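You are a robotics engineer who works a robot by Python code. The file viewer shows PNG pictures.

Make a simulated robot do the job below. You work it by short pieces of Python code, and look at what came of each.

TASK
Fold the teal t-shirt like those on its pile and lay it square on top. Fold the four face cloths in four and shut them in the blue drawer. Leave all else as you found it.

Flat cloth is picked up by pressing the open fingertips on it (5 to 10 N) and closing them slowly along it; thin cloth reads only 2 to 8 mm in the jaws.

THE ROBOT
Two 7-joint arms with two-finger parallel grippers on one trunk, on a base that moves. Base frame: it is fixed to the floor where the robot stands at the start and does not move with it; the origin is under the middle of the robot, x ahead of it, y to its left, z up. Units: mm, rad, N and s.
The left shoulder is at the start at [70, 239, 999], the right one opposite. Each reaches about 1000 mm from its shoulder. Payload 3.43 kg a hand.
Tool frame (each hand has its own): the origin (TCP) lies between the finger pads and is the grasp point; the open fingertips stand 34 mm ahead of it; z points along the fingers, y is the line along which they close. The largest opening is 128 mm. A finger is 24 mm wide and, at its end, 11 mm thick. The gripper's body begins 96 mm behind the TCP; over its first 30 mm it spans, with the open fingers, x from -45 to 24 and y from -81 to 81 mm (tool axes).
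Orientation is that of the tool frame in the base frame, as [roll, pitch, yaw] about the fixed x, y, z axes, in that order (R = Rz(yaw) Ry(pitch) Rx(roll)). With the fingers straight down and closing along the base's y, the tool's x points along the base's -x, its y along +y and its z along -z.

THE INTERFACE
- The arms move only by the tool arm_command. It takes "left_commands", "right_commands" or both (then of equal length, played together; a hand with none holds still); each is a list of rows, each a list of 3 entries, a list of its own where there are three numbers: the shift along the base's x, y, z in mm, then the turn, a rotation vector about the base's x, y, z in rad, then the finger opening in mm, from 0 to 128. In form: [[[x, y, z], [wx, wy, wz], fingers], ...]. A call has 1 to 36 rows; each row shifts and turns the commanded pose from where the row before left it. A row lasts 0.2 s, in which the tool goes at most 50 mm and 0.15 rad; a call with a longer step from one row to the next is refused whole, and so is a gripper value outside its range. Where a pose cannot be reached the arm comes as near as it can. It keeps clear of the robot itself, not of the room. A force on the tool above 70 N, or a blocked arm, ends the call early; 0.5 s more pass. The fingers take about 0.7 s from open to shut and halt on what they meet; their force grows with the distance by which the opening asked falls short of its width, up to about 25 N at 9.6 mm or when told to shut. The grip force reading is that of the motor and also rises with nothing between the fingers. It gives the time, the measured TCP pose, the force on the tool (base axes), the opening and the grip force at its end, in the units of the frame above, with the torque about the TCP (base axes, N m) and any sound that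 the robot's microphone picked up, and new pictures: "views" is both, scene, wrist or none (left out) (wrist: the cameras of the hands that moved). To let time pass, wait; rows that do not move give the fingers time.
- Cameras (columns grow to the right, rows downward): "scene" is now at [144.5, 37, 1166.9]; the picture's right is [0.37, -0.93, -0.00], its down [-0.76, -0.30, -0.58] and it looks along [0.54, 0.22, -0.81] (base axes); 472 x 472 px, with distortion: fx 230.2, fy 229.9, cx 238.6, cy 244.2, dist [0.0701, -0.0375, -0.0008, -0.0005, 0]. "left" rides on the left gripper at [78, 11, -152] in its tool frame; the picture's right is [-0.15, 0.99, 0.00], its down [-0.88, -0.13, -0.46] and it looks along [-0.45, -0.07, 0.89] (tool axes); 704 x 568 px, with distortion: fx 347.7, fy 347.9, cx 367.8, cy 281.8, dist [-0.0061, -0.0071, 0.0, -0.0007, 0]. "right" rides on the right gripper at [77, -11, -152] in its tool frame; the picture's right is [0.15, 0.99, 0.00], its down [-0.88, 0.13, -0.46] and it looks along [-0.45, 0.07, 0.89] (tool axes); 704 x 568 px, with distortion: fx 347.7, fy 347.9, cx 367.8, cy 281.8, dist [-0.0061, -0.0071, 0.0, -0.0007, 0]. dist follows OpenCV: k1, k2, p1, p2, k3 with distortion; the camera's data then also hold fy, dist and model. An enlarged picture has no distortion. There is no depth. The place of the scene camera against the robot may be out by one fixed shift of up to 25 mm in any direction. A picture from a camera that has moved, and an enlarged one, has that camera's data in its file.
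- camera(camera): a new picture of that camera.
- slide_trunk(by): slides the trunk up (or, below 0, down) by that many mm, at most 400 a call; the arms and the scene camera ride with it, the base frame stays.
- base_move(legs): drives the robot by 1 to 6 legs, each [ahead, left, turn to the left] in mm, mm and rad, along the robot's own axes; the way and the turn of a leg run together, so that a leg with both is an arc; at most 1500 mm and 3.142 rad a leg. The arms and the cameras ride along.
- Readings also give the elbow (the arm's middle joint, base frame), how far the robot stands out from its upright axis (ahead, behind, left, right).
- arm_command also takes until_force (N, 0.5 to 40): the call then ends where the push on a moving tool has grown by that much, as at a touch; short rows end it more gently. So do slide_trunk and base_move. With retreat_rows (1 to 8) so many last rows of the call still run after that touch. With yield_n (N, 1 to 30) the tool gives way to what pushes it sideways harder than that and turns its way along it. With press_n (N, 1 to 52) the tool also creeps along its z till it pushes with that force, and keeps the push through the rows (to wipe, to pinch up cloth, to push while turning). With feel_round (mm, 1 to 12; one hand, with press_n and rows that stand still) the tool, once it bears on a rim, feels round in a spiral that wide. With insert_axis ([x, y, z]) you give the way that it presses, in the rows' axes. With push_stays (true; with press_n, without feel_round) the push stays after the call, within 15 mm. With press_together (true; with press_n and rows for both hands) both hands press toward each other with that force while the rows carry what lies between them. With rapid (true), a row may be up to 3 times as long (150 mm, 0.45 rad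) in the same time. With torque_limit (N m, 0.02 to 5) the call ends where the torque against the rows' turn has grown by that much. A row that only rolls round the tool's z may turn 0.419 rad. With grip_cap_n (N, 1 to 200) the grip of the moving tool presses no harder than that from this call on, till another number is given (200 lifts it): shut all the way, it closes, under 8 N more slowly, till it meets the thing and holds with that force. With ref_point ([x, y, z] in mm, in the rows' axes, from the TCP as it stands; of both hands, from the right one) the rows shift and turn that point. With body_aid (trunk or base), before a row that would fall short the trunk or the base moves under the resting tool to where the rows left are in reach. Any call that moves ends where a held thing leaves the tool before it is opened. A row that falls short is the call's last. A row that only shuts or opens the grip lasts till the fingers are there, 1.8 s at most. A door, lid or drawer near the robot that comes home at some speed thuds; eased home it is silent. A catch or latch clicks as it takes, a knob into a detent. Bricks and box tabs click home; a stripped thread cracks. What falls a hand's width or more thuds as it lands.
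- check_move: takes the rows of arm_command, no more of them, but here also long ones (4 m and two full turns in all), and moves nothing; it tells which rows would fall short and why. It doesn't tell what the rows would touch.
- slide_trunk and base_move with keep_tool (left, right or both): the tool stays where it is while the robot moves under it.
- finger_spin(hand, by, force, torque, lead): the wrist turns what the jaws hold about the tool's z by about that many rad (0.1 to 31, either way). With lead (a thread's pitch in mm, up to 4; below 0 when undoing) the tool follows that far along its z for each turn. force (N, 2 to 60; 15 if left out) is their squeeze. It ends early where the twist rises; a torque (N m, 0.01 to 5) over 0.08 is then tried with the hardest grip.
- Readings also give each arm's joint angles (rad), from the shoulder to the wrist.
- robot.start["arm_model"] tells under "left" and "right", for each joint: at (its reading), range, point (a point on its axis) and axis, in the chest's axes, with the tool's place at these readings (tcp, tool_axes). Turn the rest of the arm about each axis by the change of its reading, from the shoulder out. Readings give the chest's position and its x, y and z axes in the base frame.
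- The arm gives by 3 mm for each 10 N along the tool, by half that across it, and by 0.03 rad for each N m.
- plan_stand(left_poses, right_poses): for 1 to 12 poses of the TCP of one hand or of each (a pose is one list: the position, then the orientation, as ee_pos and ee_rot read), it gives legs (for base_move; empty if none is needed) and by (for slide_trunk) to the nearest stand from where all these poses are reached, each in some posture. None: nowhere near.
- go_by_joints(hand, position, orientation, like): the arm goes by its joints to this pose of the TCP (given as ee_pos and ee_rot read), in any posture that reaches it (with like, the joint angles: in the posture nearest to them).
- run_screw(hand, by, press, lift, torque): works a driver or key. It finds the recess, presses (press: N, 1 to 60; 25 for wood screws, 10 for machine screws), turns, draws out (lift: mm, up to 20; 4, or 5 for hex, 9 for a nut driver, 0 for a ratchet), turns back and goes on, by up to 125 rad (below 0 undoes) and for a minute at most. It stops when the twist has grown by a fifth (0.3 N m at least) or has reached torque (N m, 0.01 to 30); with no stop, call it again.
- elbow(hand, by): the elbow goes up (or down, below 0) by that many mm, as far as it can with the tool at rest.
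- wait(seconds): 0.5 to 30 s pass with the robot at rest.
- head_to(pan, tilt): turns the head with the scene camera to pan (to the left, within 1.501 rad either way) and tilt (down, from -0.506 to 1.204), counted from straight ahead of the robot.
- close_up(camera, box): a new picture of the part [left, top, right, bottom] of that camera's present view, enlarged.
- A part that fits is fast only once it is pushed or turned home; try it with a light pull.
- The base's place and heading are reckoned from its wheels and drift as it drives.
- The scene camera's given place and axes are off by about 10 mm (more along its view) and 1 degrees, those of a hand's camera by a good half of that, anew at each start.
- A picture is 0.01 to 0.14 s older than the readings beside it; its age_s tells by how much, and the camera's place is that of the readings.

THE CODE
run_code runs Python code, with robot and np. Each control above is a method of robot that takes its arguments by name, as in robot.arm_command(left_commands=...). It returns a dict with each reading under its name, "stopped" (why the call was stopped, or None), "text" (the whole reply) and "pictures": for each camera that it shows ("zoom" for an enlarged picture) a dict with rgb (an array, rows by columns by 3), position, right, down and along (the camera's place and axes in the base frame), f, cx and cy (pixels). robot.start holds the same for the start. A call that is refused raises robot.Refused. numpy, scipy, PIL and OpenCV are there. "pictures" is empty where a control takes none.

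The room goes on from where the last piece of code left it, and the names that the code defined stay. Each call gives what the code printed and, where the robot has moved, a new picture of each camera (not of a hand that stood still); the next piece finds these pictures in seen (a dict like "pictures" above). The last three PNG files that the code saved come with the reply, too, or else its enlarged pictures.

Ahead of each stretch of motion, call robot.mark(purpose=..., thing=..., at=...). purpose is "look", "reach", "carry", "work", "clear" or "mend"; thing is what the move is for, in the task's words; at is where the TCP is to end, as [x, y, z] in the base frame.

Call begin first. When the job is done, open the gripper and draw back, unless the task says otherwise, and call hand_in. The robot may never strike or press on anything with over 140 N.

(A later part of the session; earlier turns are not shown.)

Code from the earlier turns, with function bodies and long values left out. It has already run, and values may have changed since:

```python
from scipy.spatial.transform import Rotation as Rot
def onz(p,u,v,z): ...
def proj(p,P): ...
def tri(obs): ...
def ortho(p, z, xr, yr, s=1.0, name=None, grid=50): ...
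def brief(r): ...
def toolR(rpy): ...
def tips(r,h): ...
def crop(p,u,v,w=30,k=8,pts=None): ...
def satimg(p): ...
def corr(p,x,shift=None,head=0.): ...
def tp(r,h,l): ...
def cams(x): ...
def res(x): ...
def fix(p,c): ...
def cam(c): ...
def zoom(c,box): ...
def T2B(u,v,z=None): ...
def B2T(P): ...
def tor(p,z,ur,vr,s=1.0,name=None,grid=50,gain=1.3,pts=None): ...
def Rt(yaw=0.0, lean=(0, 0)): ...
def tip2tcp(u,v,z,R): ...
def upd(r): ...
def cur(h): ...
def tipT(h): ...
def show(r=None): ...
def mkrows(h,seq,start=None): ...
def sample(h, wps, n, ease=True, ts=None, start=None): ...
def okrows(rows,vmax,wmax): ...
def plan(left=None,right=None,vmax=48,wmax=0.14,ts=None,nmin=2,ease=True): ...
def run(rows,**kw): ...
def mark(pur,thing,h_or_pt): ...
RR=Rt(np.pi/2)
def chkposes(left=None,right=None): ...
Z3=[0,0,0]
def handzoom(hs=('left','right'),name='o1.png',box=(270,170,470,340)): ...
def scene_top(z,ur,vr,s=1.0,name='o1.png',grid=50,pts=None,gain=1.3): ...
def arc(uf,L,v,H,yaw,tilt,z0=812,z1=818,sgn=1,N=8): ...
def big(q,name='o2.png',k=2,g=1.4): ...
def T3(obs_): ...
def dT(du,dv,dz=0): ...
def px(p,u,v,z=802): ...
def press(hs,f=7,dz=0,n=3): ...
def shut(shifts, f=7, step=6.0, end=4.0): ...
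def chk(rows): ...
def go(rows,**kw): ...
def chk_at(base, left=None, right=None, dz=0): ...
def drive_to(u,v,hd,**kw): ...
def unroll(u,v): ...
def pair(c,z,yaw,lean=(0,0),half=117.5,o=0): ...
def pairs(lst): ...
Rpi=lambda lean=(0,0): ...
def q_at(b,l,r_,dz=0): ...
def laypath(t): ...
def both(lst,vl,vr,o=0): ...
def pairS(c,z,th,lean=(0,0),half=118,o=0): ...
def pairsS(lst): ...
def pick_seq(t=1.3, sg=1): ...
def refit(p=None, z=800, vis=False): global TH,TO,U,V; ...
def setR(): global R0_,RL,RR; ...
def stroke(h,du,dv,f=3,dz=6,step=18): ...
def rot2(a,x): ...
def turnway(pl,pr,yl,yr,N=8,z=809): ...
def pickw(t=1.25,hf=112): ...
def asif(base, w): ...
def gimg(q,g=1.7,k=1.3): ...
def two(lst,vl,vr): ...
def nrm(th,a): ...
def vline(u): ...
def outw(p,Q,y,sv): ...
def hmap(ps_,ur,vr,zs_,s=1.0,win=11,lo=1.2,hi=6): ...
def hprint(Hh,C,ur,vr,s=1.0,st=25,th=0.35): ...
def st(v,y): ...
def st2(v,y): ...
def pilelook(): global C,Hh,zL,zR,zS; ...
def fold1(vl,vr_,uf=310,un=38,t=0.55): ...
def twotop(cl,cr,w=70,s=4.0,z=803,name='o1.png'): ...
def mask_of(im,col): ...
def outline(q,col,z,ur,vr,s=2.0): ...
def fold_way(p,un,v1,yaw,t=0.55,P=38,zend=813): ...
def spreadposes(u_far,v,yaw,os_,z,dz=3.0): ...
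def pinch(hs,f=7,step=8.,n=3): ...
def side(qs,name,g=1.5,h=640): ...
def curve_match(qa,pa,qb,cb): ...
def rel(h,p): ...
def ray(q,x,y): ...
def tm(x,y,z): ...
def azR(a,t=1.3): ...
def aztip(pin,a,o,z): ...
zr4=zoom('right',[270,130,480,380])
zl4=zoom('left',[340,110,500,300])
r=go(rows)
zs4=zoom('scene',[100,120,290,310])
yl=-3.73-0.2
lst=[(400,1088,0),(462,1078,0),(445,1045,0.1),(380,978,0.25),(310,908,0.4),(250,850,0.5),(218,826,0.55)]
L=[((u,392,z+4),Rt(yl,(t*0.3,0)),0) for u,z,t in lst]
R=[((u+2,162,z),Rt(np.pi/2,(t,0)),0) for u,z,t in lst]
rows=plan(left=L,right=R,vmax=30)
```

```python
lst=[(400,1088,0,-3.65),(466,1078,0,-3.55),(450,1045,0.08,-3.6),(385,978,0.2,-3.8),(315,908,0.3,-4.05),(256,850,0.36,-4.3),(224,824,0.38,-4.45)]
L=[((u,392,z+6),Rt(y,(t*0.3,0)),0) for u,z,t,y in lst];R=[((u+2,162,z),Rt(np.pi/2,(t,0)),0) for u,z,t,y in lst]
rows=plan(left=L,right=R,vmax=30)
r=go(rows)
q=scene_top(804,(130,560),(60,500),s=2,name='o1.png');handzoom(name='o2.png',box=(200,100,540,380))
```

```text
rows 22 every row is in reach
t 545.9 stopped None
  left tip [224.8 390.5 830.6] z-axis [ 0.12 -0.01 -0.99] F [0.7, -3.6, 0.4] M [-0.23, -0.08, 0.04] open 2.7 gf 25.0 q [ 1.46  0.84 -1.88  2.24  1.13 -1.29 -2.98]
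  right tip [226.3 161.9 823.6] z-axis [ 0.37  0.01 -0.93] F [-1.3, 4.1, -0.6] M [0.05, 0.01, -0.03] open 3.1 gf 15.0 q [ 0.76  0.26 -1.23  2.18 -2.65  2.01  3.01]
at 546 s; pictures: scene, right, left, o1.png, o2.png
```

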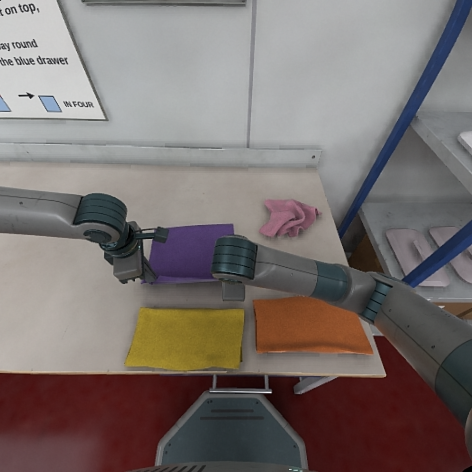

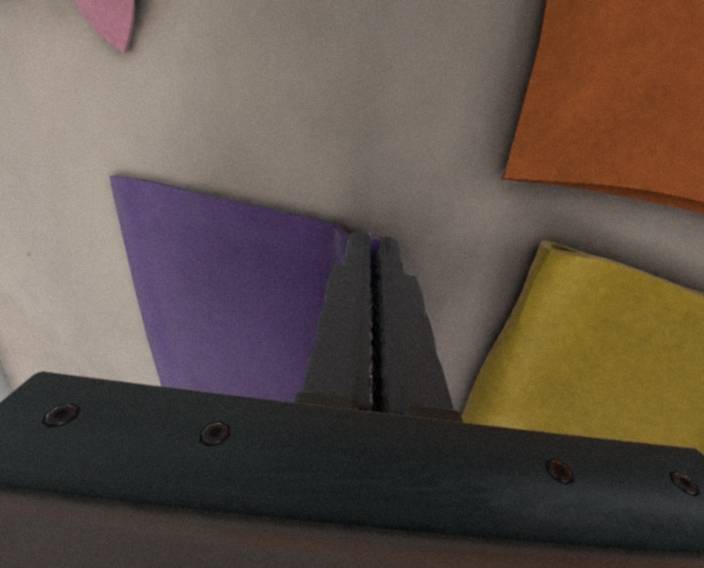

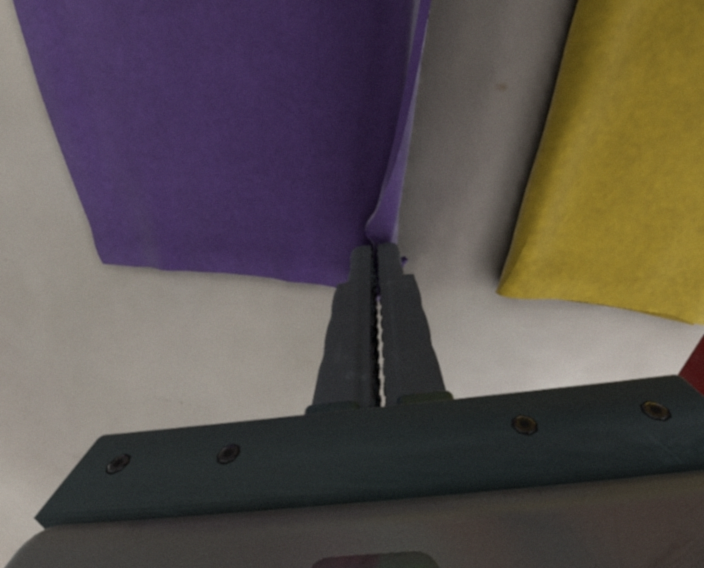

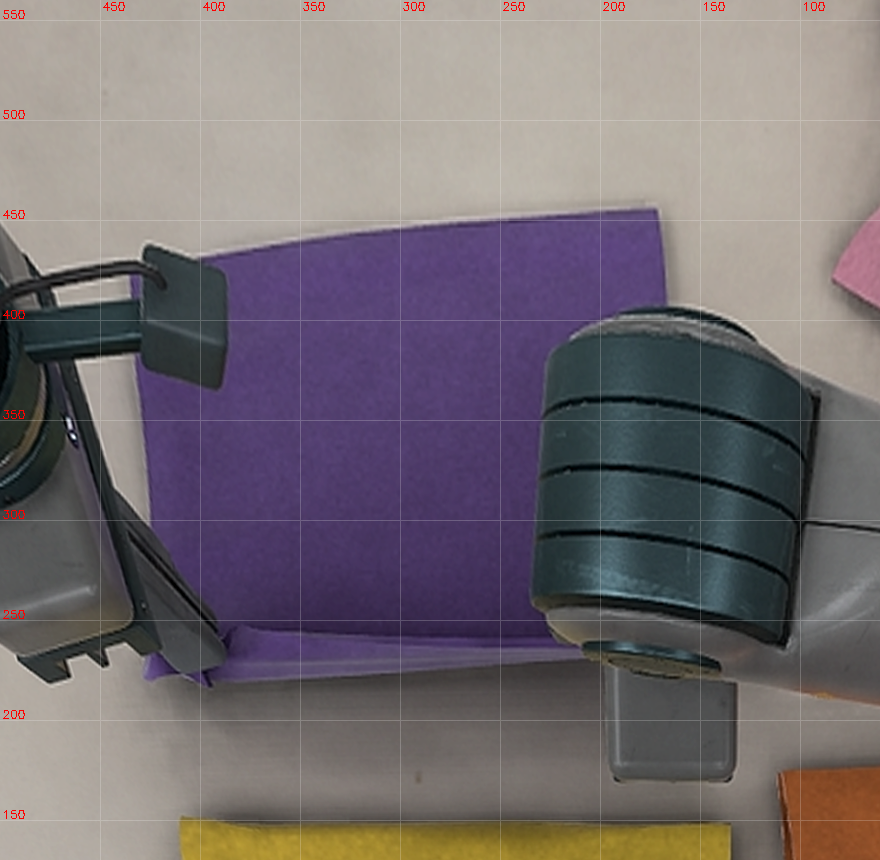

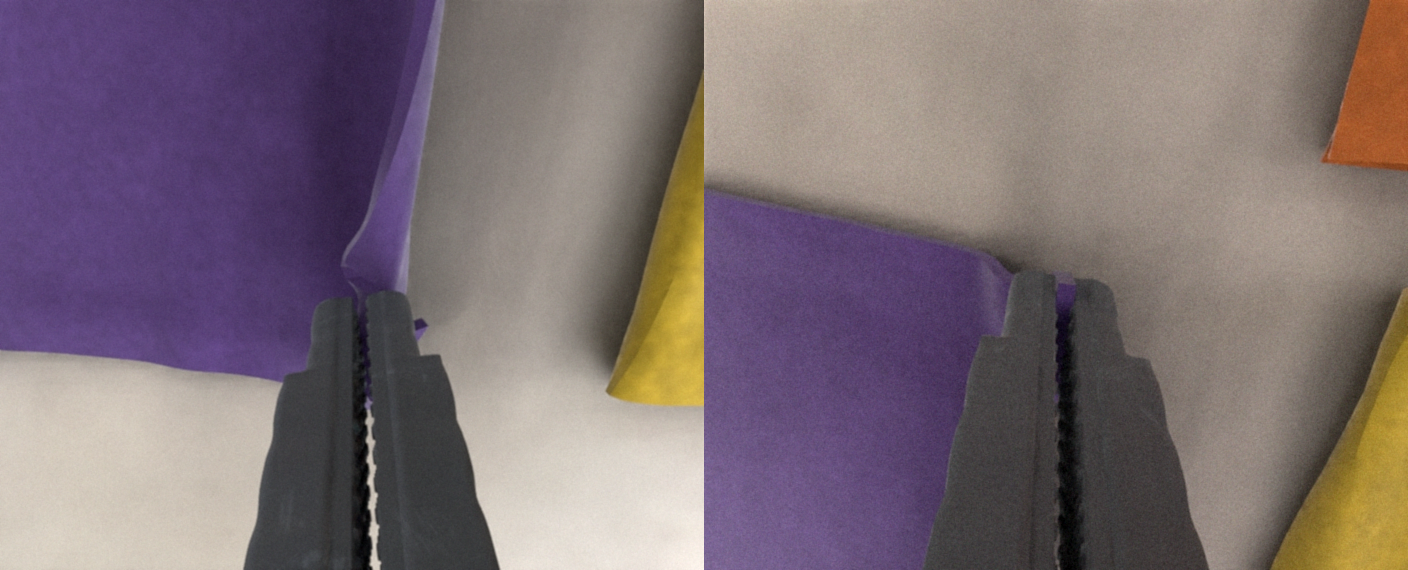

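```python
L=[((216,390,822),Rt(-4.45,(0.1,0)),3),((196,391,816),Rt(-4.45,(0.05,0)),30),((160,394,815),Rt(-4.45,(0,0)),34),((165,398,850),Rt(-4.3),36),((230,410,905),Rt(-3.2),40)]
R=[((218,164,818),Rt(np.pi/2,(0.33,0)),3),((204,164,815),Rt(np.pi/2,(0.25,0)),30),((180,164,814),Rt(np.pi/2,(0.15,0)),34),((185,164,850),Rt(np.pi/2,(0.1,0)),36),((250,170,905),RR,40)]
L[0]=(L[0][0],L[0][1],0);R[0]=(R[0][0],R[0][1],0)
mark('clear','purple face cloth',(230,410,905))
r=go(plan(left=L,right=R,ts=[1,3,5,7,13],vmax=30,ease=False))
q=scene_top(804,(100,520),(60,500),s=2,name='o1.png')
```

```text
rows 18 right hand would fall short: row 2, 5, 6, 8, 9, 10 (row 2: joint 6, 7 at its end (1 is at the shoulder); short by 6.0 mm and 0.035 rad; another posture of the arm reaches the last pose; with body_aid the robot looks for a place from which the rows are in reach)
Traceback (most recent call last):
  File "code166", line 5, in <module>
    r=go(plan(left=L,right=R,ts=[1,3,5,7,13],vmax=30,ease=False))
  File "code31", line 16, in go
    assert chk(rows),'not in reach'
           ~~~^^^^^^
AssertionError: not in reach
at 546 s; pictures: scene
```

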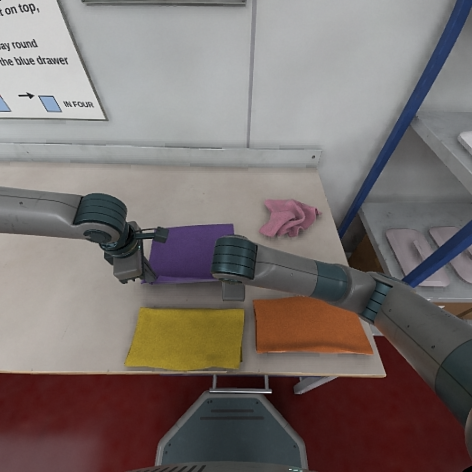

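```python
R=[((218,164,818),Rt(np.pi/2+0.08,(0.28,0)),0),((204,164,815),Rt(np.pi/2+0.2,(0.15,0)),30),((180,164,814),Rt(np.pi/2+0.35,(0.04,0)),34),((190,164,850),Rt(np.pi/2+0.4,(0.0,0)),36),((270,170,930),Rt(np.pi/2+0.3),40)]
r=go(plan(left=L,right=R,ts=[1,3,5,7,13],vmax=30,ease=False))
q=scene_top(804,(100,520),(60,500),s=2,name='o1.png')
```

```text
rows 18 every row is in reach
t 550.8 stopped None
  left tip [229.1 410.6 904.2] z-axis [-0.  0. -1.] F [-0.7, -0.3, 0.0] M [0.02, -0.14, -0.01] open 39.9 gf 0.0 q [ 1.52  0.9  -1.71  2.19  1.44 -1.44 -1.91]
  right tip [270.1 169.2 930.6] z-axis [ 0. -0. -1.] F [-0.2, 0.2, 0.1] M [-0.05, -0.05, -0.03] open 40.1 gf 0.1 q [ 1.33  0.29 -1.39  1.88 -1.76  1.75  2.83]
at 551 s; pictures: scene, right, left, o1.png
```

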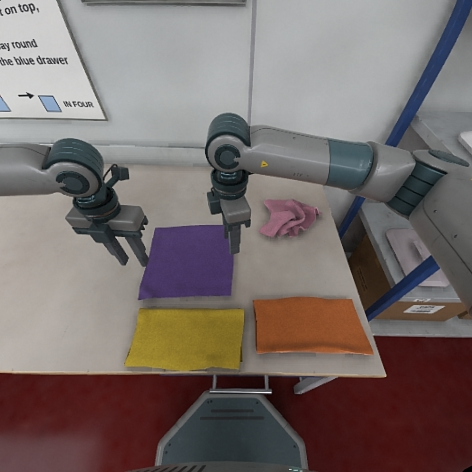

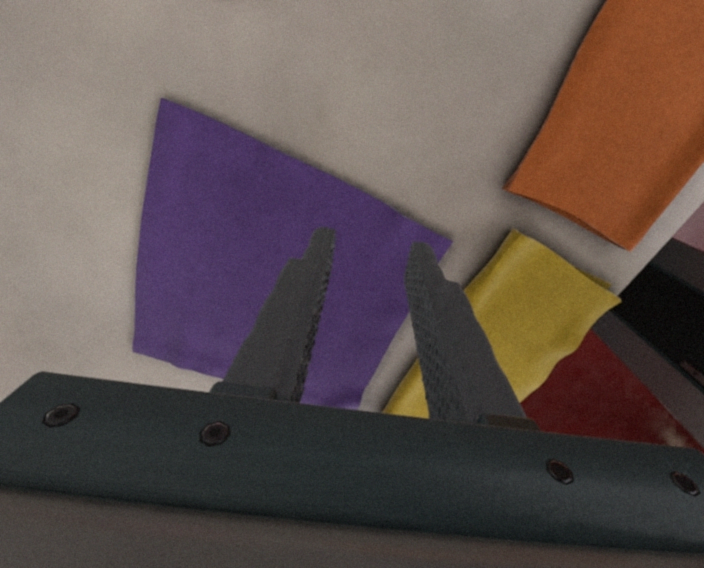

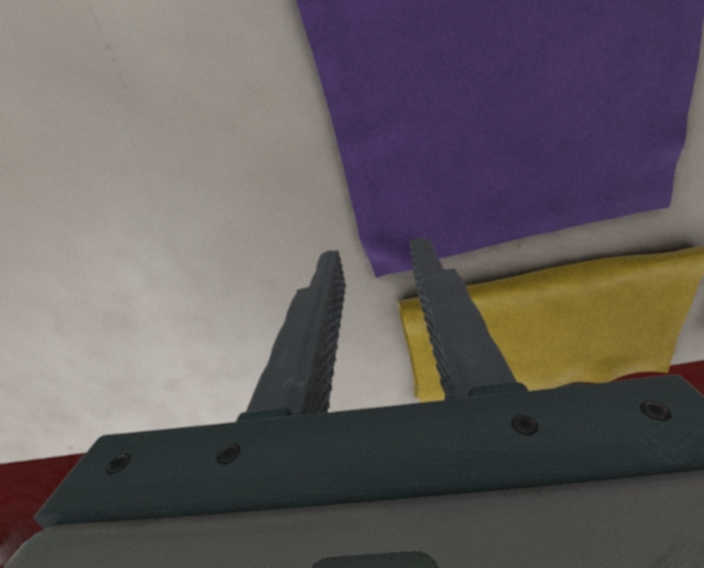

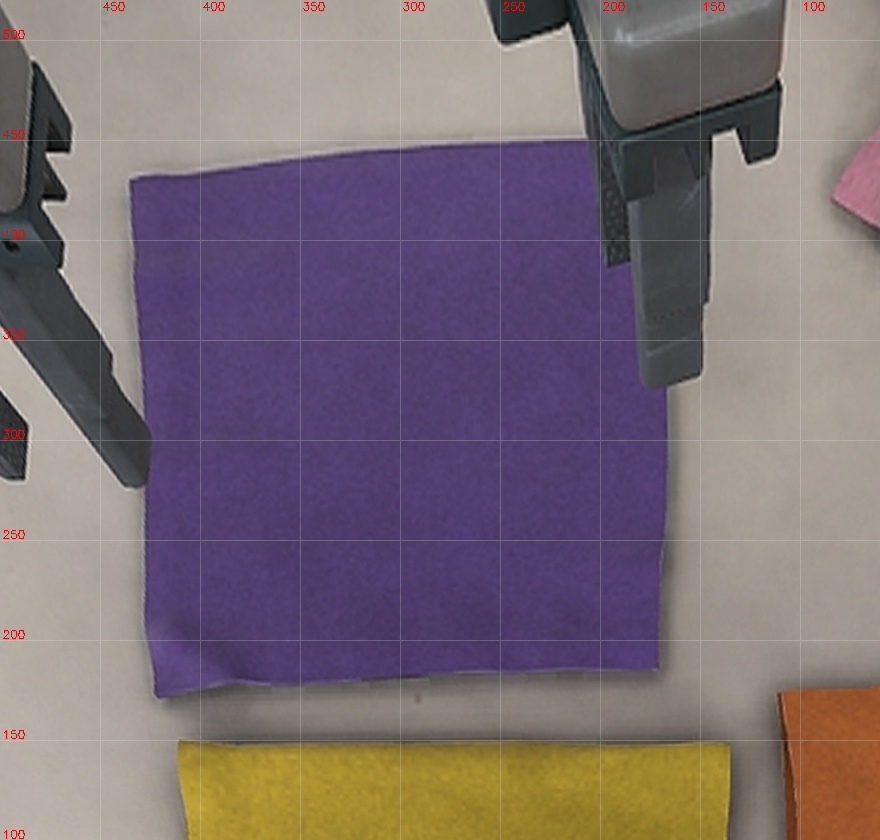

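```python
pr_=cam('right');print('FR',px(pr_,161,98,803),'NR',px(pr_,452,241,803),'FL',px(pr_,134,351,803))
mark('reach','purple face cloth',(317,196,900))
P=tip2tcp(317,196,915,RR);eul=Rot.from_matrix(RR).as_euler('xyz')
try:
    r=upd(robot.go_by_joints(hand='right',position=[float(a) for a in P],orientation=[float(a) for a in eul],like=[1.55,0.2,-1.9,1.65,1.55,-1.25,-0.15]));show(r)
except robot.Refused as e: print('refused',e)
```

```text
FR [452.  169.1 803. ] NR [186.  169.1 803. ] FL [429.6 432.1 803. ]
t 557.6 stopped None
  left tip [229.1 410.5 904.7] z-axis [-0.  0. -1.] F [-0.6, -0.3, 0.8] M [0.03, -0.11, -0.01] open 39.9 gf 0.0 q [ 1.53  0.89 -1.73  2.19  1.44 -1.44 -1.91]
  right tip [317.4 196.4 914.8] z-axis [ 0. -0. -1.] F [0.3, 0.2, -0.4] M [-0.01, 0.03, -0.01] open 40.1 gf 0.1 q [ 1.62  0.21 -1.79  1.67  1.6  -1.36 -0.11]
at 558 s; pictures: scene, right
```

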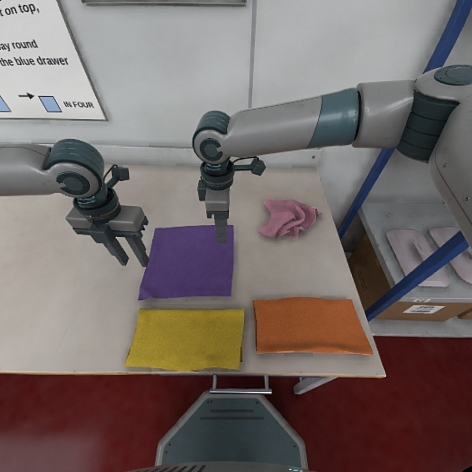

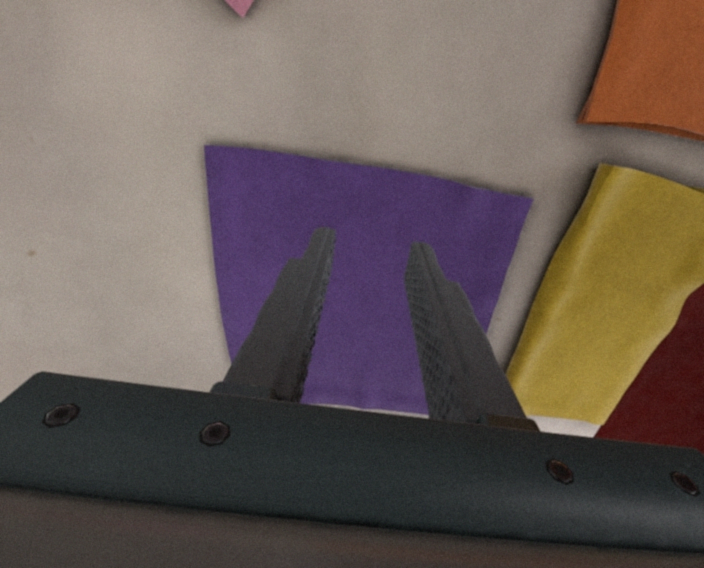

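```python
def halffold(c,th,half,cend,name,lift_u=12,first=None):
    A=pairsS([(c,850,th,(0,0),half,40),(c,807,th,(0,0),half,40)])
    mark('reach',name,A['left'][-1][0])
    r=go(plan(**{h:[x[0]] for h,x in A.items()},vmax=45));r=go(plan(**{h:[x[1]] for h,x in A.items()},vmax=25))
    r=pinch(['left','right'])
    if min(r['left_opening'],r['right_opening'])<2.5: print('weak pinch');return r
    mark('work',name+': fold in half',(cend[0],cend[1]+half,816))
    c=np.array(c,float);e=np.array(cend,float);top=np.array([e[0]+137,e[1]])
    r=go(plan(**pairsS([((c*0.8+top*0.2),860,th,(0,0),half,0),(top,938,0,(0,0),half,0)]),vmax=30))
    return r
def laydown(e,half):
    A=pairsS([((e[0]+du,e[1]),z,0,(t,0),half,0) for du,z,t in[(117,922,0.05),(90,896,0.15),(50,858,0.28),(17,828,0.38),(0,816,0.42)]])
    r=go(plan(**A,vmax=26))
    if r['stopped']: return r
    return go({h:[[dT(0,0,4),Z3,18],[dT(-1,0,5),Z3,32],[dT(0,0,12),Z3,36]] for h in('left','right')})
r=halffold((310.5,298),0.07,104,(200,298),'purple face cloth')
big(zoom('scene',[120,190,270,320]),'o1.png',2,1.5);handzoom(name='o2.png',box=(250,120,490,340))
```

```text
rows 15 every row is in reach
t 561.1 stopped None
  left tip [302.7 401.6 849.8] z-axis [-0. -0. -1.] F [-0.4, -0.2, -0.2] M [0.01, -0.09, 0.0] open 39.9 gf 0.0 q [ 1.38  0.79 -1.65  1.92  1.37 -1.42 -0.36]
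  right tip [317.1 193.5 850.5] z-axis [ 0.  0. -1.] F [0.3, 0.0, 0.0] M [0.0, 0.05, -0.03] open 40.1 gf 0.1 q [ 1.54  0.2  -1.85  1.64  1.51 -1.28 -0.18]
rows 2 every row is in reach
t 562.1 stopped None
  left tip [303.1 402.2 807.3] z-axis [-0. -0. -1.] F [-0.4, -0.1, 0.5] M [0.01, -0.07, 0.0] open 39.9 gf 0.1 q [ 1.33  0.77 -1.69  1.87  1.32 -1.35 -0.37]
  right tip [317.4 194.3 807.3] z-axis [-0.01 -0.   -1.  ] F [0.5, 0.2, 0.6] M [-0.02, 0.05, -0.01] open 40.1 gf 0.1 q [ 1.47  0.18 -1.88  1.58  1.46 -1.25 -0.21]
t 563.6 stopped None
  left tip [303.2 402.1 803.7] z-axis [ 0.  0. -1.] F [-0.8, 1.2, 7.0] M [-0.01, 0.02, -0.01] open 39.9 gf 0.0 q [ 1.33  0.77 -1.7   1.86  1.31 -1.35 -0.38]
  right tip [318.2 194.5 804.1] z-axis [-0.01 -0.   -1.  ] F [0.2, -1.1, 7.4] M [-0.01, 0.02, 0.0] open 39.9 gf 0.1 q [ 1.46  0.18 -1.88  1.57  1.46 -1.25 -0.21]
t 566.6 stopped None
  left tip [303.7 401.6 803.7] z-axis [ 0.01 -0.   -1.  ] F [0.9, 0.1, 7.3] M [0.0, -0.05, 0.0] open 4.4 gf 25.0 q [ 1.32  0.77 -1.69  1.87  1.3  -1.34 -0.37]
  right tip [318.6 195.1 804.1] z-axis [-0.  0. -1.] F [0.0, -0.4, 6.8] M [-0.04, 0.09, -0.01] open 4.6 gf 16.3 q [ 1.46  0.18 -1.88  1.58  1.46 -1.24 -0.21]
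rows 6 every row is in reach
t 568.6 stopped None
  left tip [336.9 402.3 935.2] z-axis [-0.  0. -1.] F [-0.9, -0.5, -0.2] M [0.05, -0.18, 0.0] open 4.2 gf 25.1 q [ 1.53  0.76 -1.6   1.84  1.52 -1.52 -0.5 ]
  right tip [336.7 193.9 934.3] z-axis [-0. -0. -1.] F [0.1, 0.4, -0.7] M [-0.07, -0.01, 0.0] open 4.6 gf 15.8 q [ 1.64  0.21 -1.76  1.62  1.63 -1.39 -0.17]
at 571 s; pictures: scene, right, left, o1.png, o2.png
```

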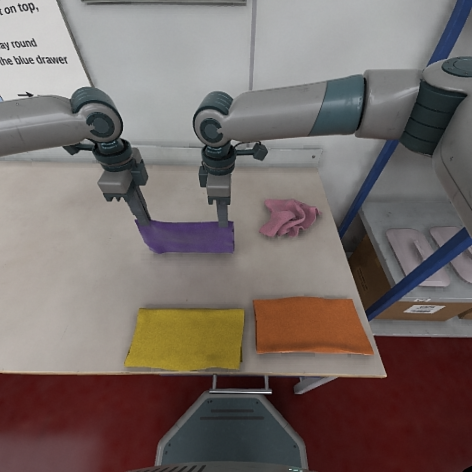

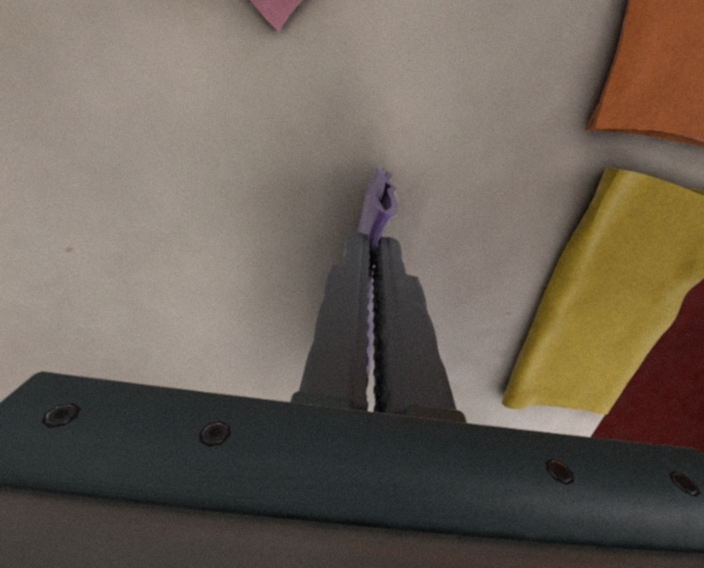

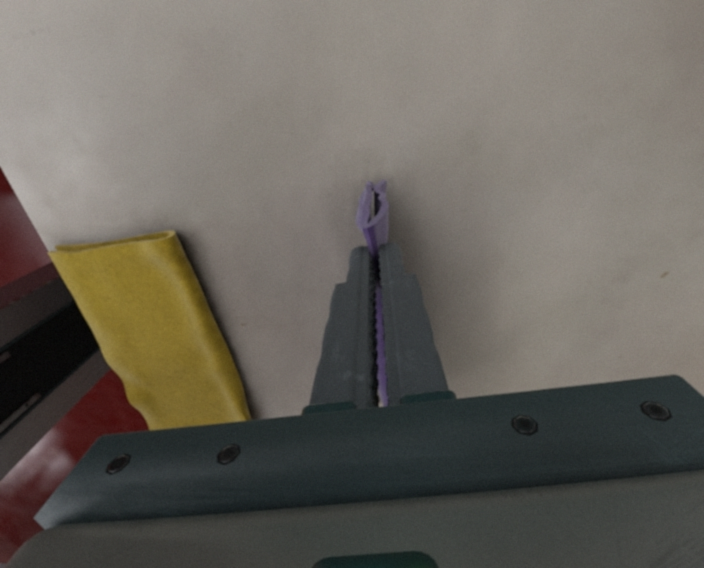

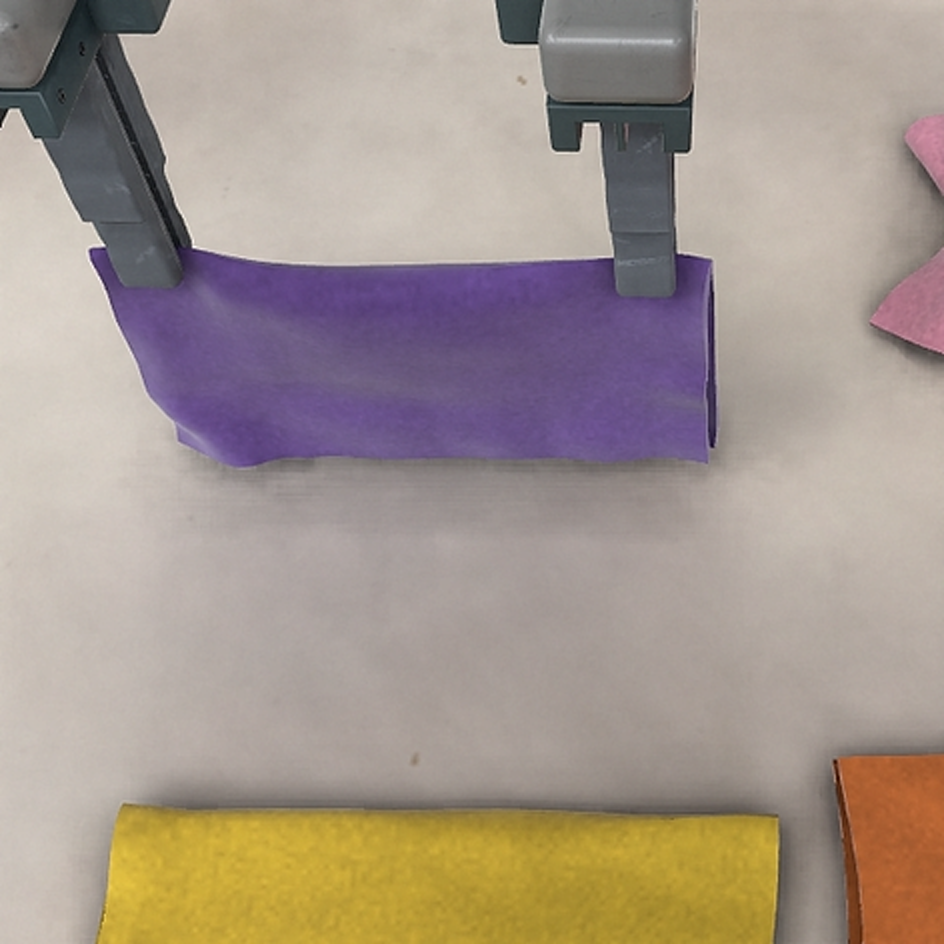

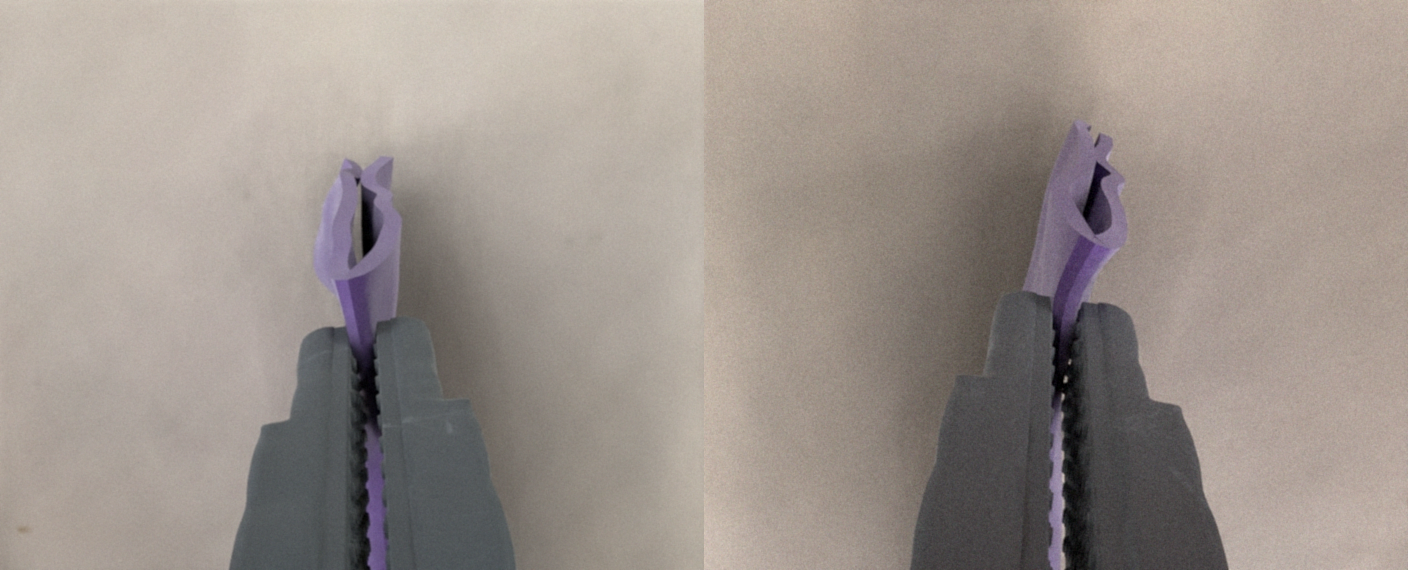

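```python
r=laydown((200,304),104)
mark('reach','pink face cloth',(385,110,915))
r=go(plan(left=[((207,404,870),Rt(-np.pi/2,(0.3,0)),36),((300,260,915),Rt(-1.3,(0.1,0)),36),((385,125,915),Rt(-1.0),36)],right=[((207,196,870),Rt(np.pi/2,(0.3,0)),36),((290,60,915),Rt(np.pi/2,(0.1,0)),36),((370,-50,915),RR,36)]))
print(r['stands out'],B2T(r['right_elbow']))
q=scene_top(806,(-20,650),(-220,480),s=1.3,name='o1.png')
zlK=zoom('left',[250,130,650,400]);zrK=zoom('right',[100,100,460,400]);side([zlK,zrK],'o2.png',1.35,640)
```

```text
rows 9 every row is in reach
t 577.3 stopped None
  left tip [199.2 408.  816.4] z-axis [ 0.41  0.   -0.91] F [-1.0, 1.0, 1.4] M [-0.22, 0.0, -0.05] open 4.2 gf 24.8 q [ 1.16  0.96 -1.78  2.47  0.56 -1.45  0.06]
  right tip [199.4 199.7 816.4] z-axis [ 0.4  -0.01 -0.91] F [-0.5, 0.3, -0.9] M [-0.06, -0.07, -0.06] open 4.4 gf 15.8 q [ 1.46  0.08 -2.04  2.17  0.86 -1.5   0.69]
rows 3 every row is in reach
t 578.5 stopped None
  left tip [197.9 408.1 836.8] z-axis [ 0.4  -0.   -0.91] F [-0.8, 1.0, 0.4] M [-0.2, -0.1, -0.06] open 36.3 gf 0.1 q [ 1.21  0.96 -1.77  2.5   0.62 -1.47  0.07]
  right tip [198.5 199.9 837.6] z-axis [ 0.41 -0.01 -0.91] F [-0.8, 0.3, -0.6] M [-0.04, -0.14, -0.08] open 35.7 gf 0.1 q [ 1.51  0.08 -2.02  2.2   0.91 -1.52  0.7 ]
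rows 12 every row is in reach
t 582.2 stopped None
  left tip [385.8 123.1 915. ] z-axis [-0.  0. -1.] F [-0.7, 0.4, 0.2] M [-0.09, -0.12, -0.01] open 36.3 gf 0.1 q [ 1.44  0.13 -1.51  1.38  1.43 -1.59  0.23]
  right tip [370.7 -50.5 914.3] z-axis [ 0.    0.01 -1.  ] F [0.5, 0.4, 0.0] M [-0.09, 0.06, -0.01] open 35.7 gf 0.0 q [ 1.67  0.68 -1.87  1.73  1.61 -1.31 -0.53]
[710.0, 300.0, 330.0, 570.0] [ 171.078 -317.091 1270.   ]
at 582 s; pictures: scene, right, left, o1.png, o2.png
```

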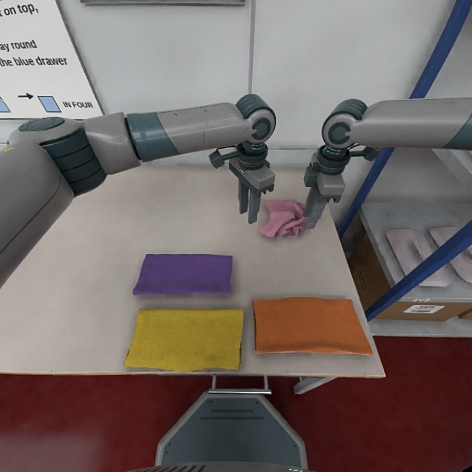

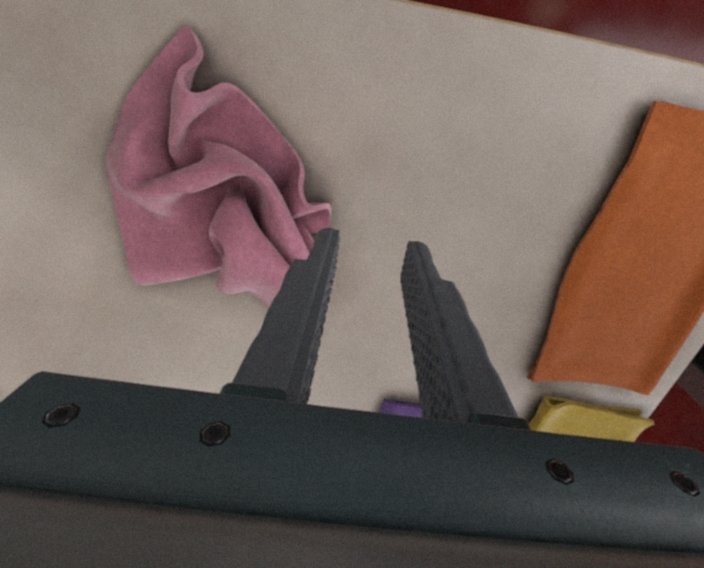

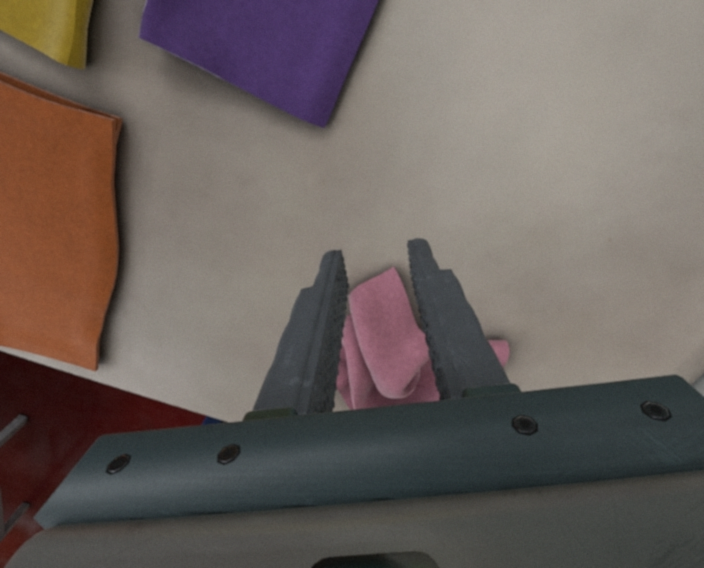

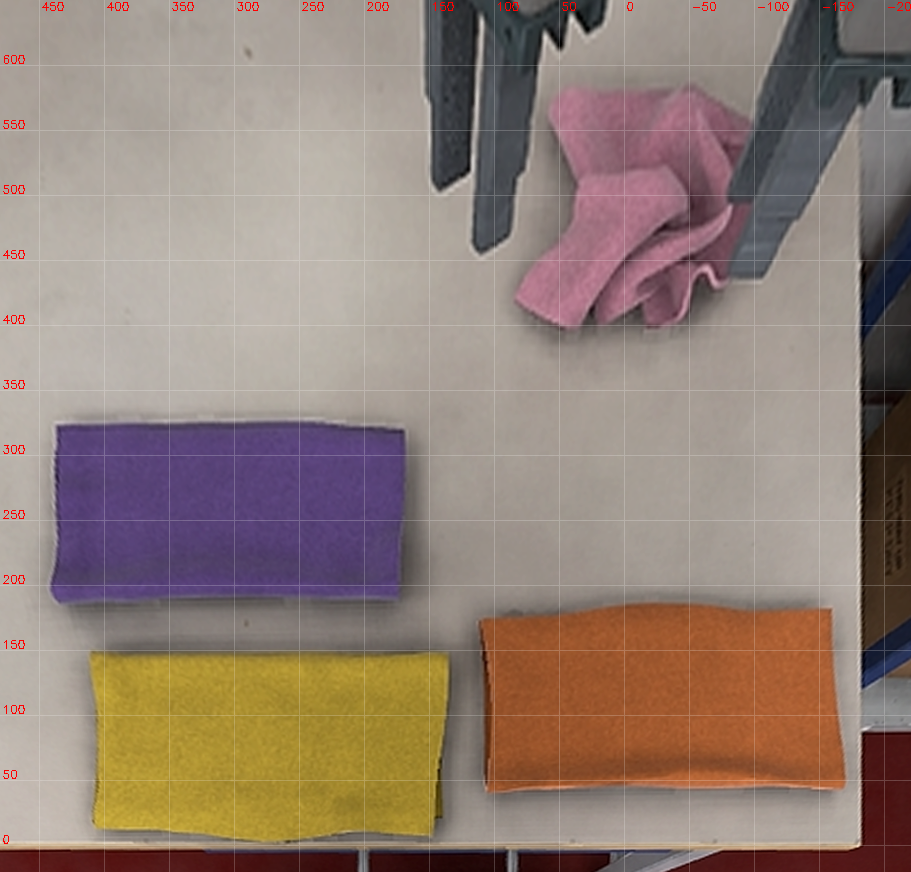

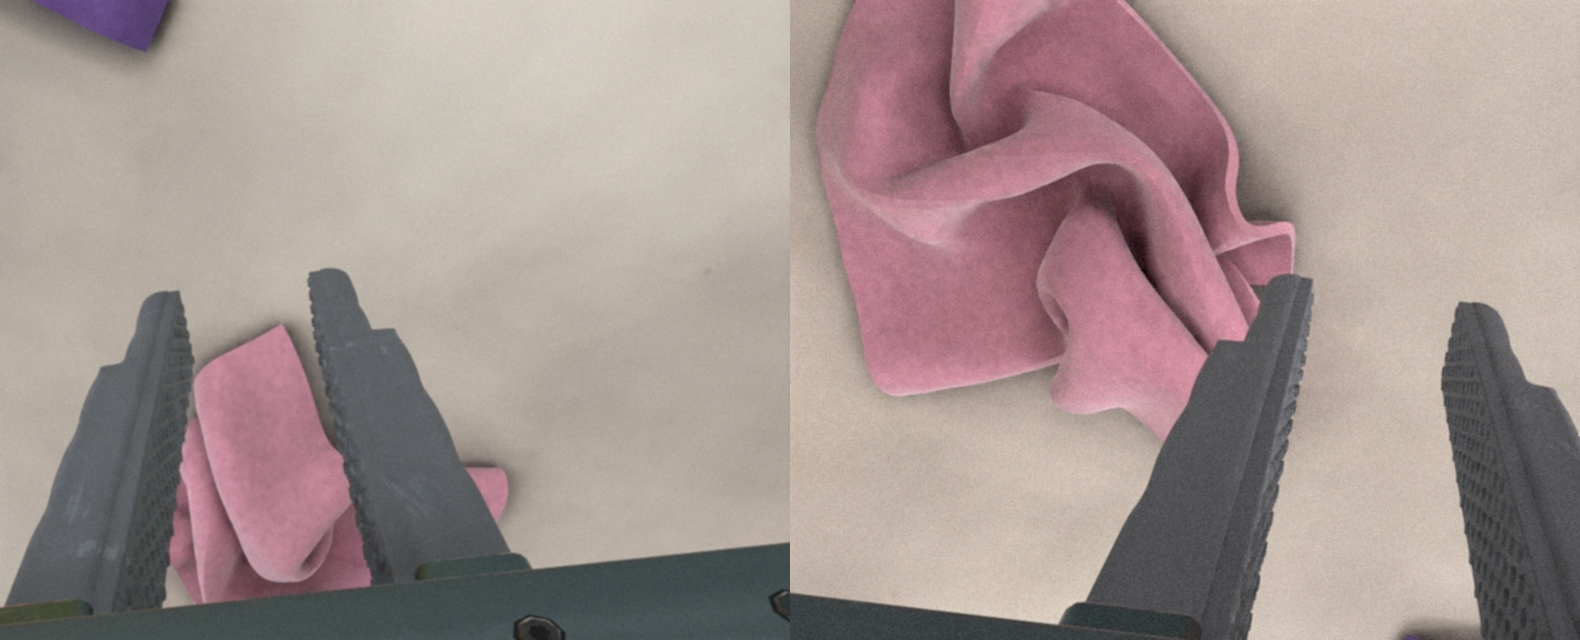

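```python
ps=cam('scene');pl_=cam('left');zsK=zoom('scene',[245,185,325,250])
print('A',px(pl_,394,267,803),px(ps,259.5,231.5,803))
yA=-2.18
r=go(plan(left=[((428,60,862),Rt(yA),38)],right=[((375,-95,900),RR,36)]))
twotop((440,50),(420,-30),w=58,s=5.2)
zlK=zoom('left',[230,120,560,400]);zrK=zoom('right',[180,160,440,400]);side([zlK,zrK],'o2.png',1.35,640)
```

```text
A [423.4  83.6 803. ] [423.1  78.4 803. ]
rows 11 every row is in reach
t 585.7 stopped None
  left tip [427.9  61.6 862.5] z-axis [ 0.  0. -1.] F [-0.4, -0.5, 0.1] M [0.07, -0.08, 0.0] open 36.3 gf 0.0 q [ 1.4  -0.08 -1.58  0.98  1.42 -1.48 -1.11]
  right tip [374.3 -94.2 899.5] z-axis [-0.  0. -1.] F [-0.1, 0.3, 0.2] M [-0.06, -0.03, 0.0] open 35.7 gf 0.0 q [ 1.66  0.74 -1.89  1.71  1.59 -1.3  -0.61]
at 586 s; pictures: scene, right, left, o1.png, o2.png
```

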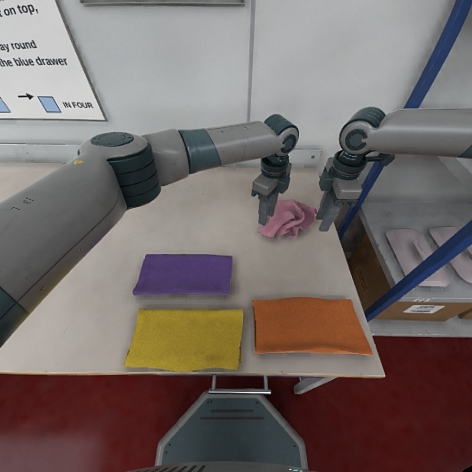

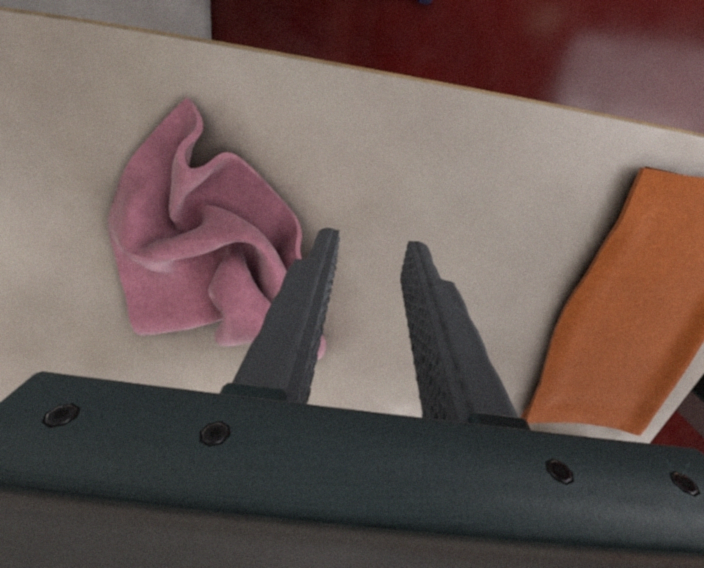

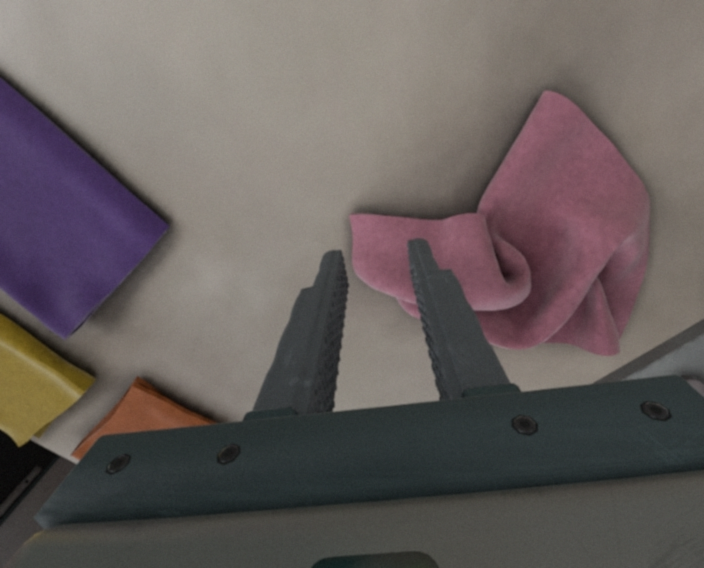

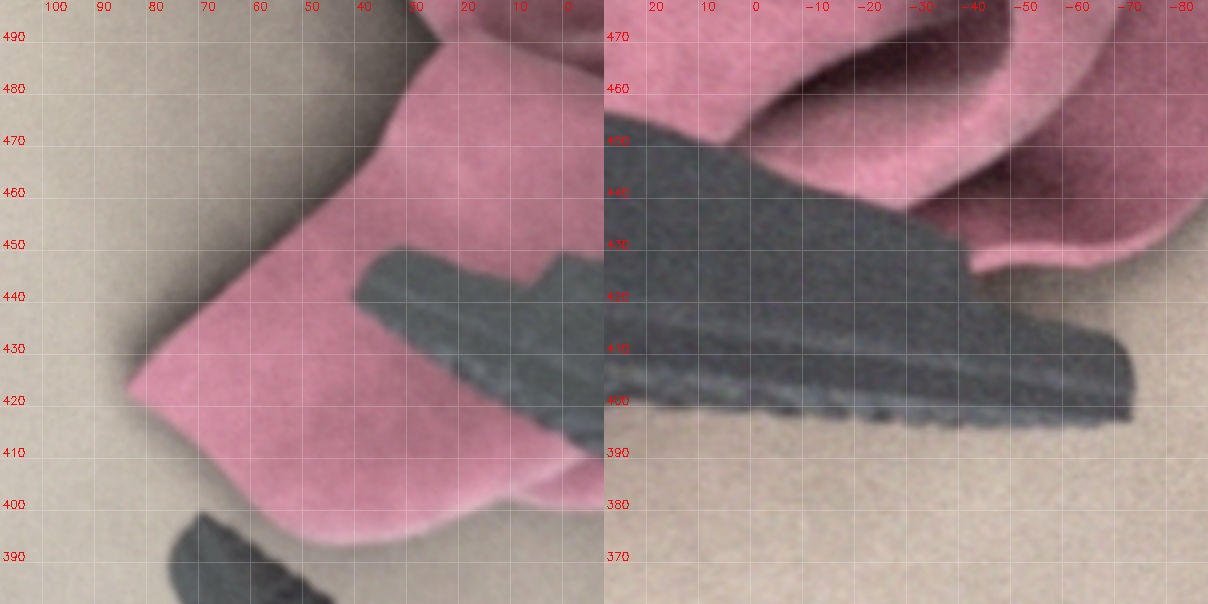

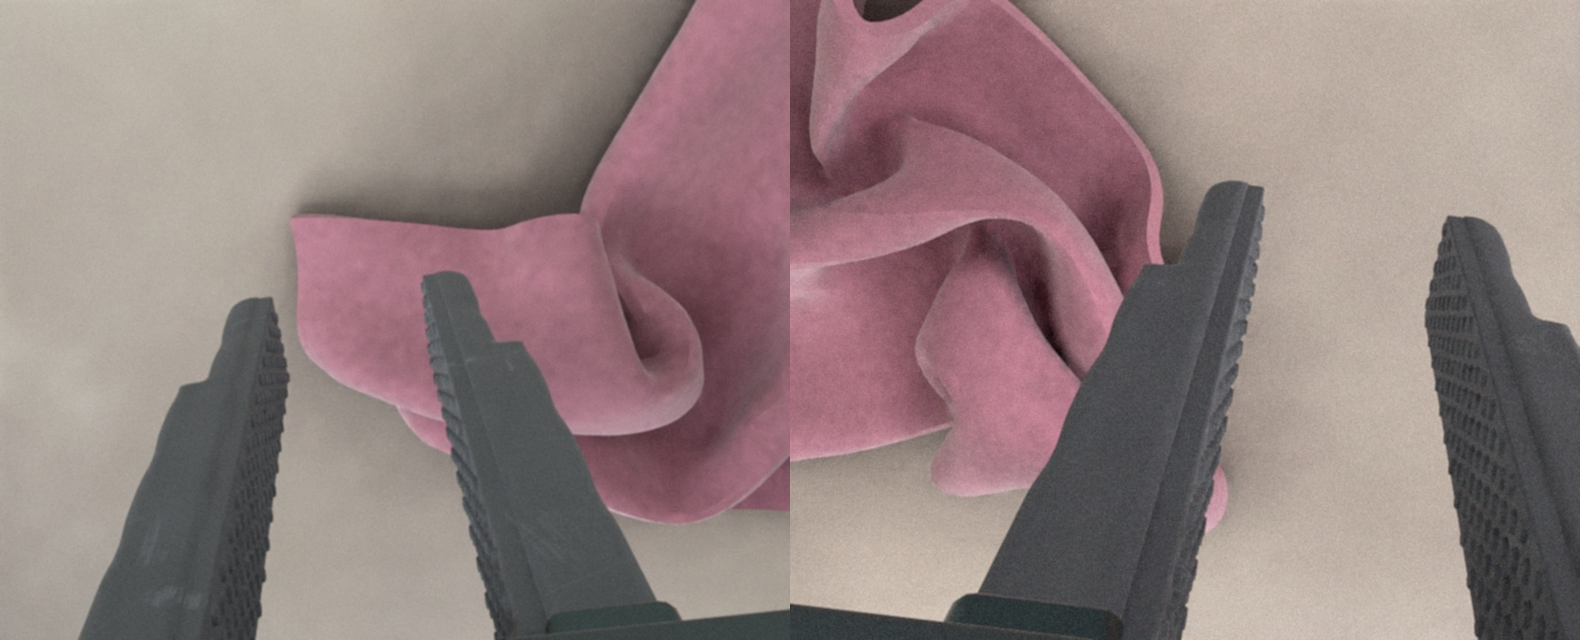

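```python
show()
```

```text
t 585.7 stopped None
  left tip [427.9  61.6 862.5] z-axis [ 0.  0. -1.] F [-0.4, -0.5, 0.1] M [0.07, -0.08, 0.0] open 36.3 gf 0.0 q [ 1.4  -0.08 -1.58  0.98  1.42 -1.48 -1.11]
  right tip [374.3 -94.2 899.5] z-axis [-0.  0. -1.] F [-0.1, 0.3, 0.2] M [-0.06, -0.03, 0.0] open 35.7 gf 0.0 q [ 1.66  0.74 -1.89  1.71  1.59 -1.3  -0.61]
at 586 s; pictures: none, as the robot has not moved
```

```python
pl=cam('left');pr=cam('right');ps=cam('scene')
side([pl,pr],'o1.png',1.4,700)
big(ps,'o2.png',2,1.3)
```

```text
at 586 s; pictures: o1.png, o2.png
```

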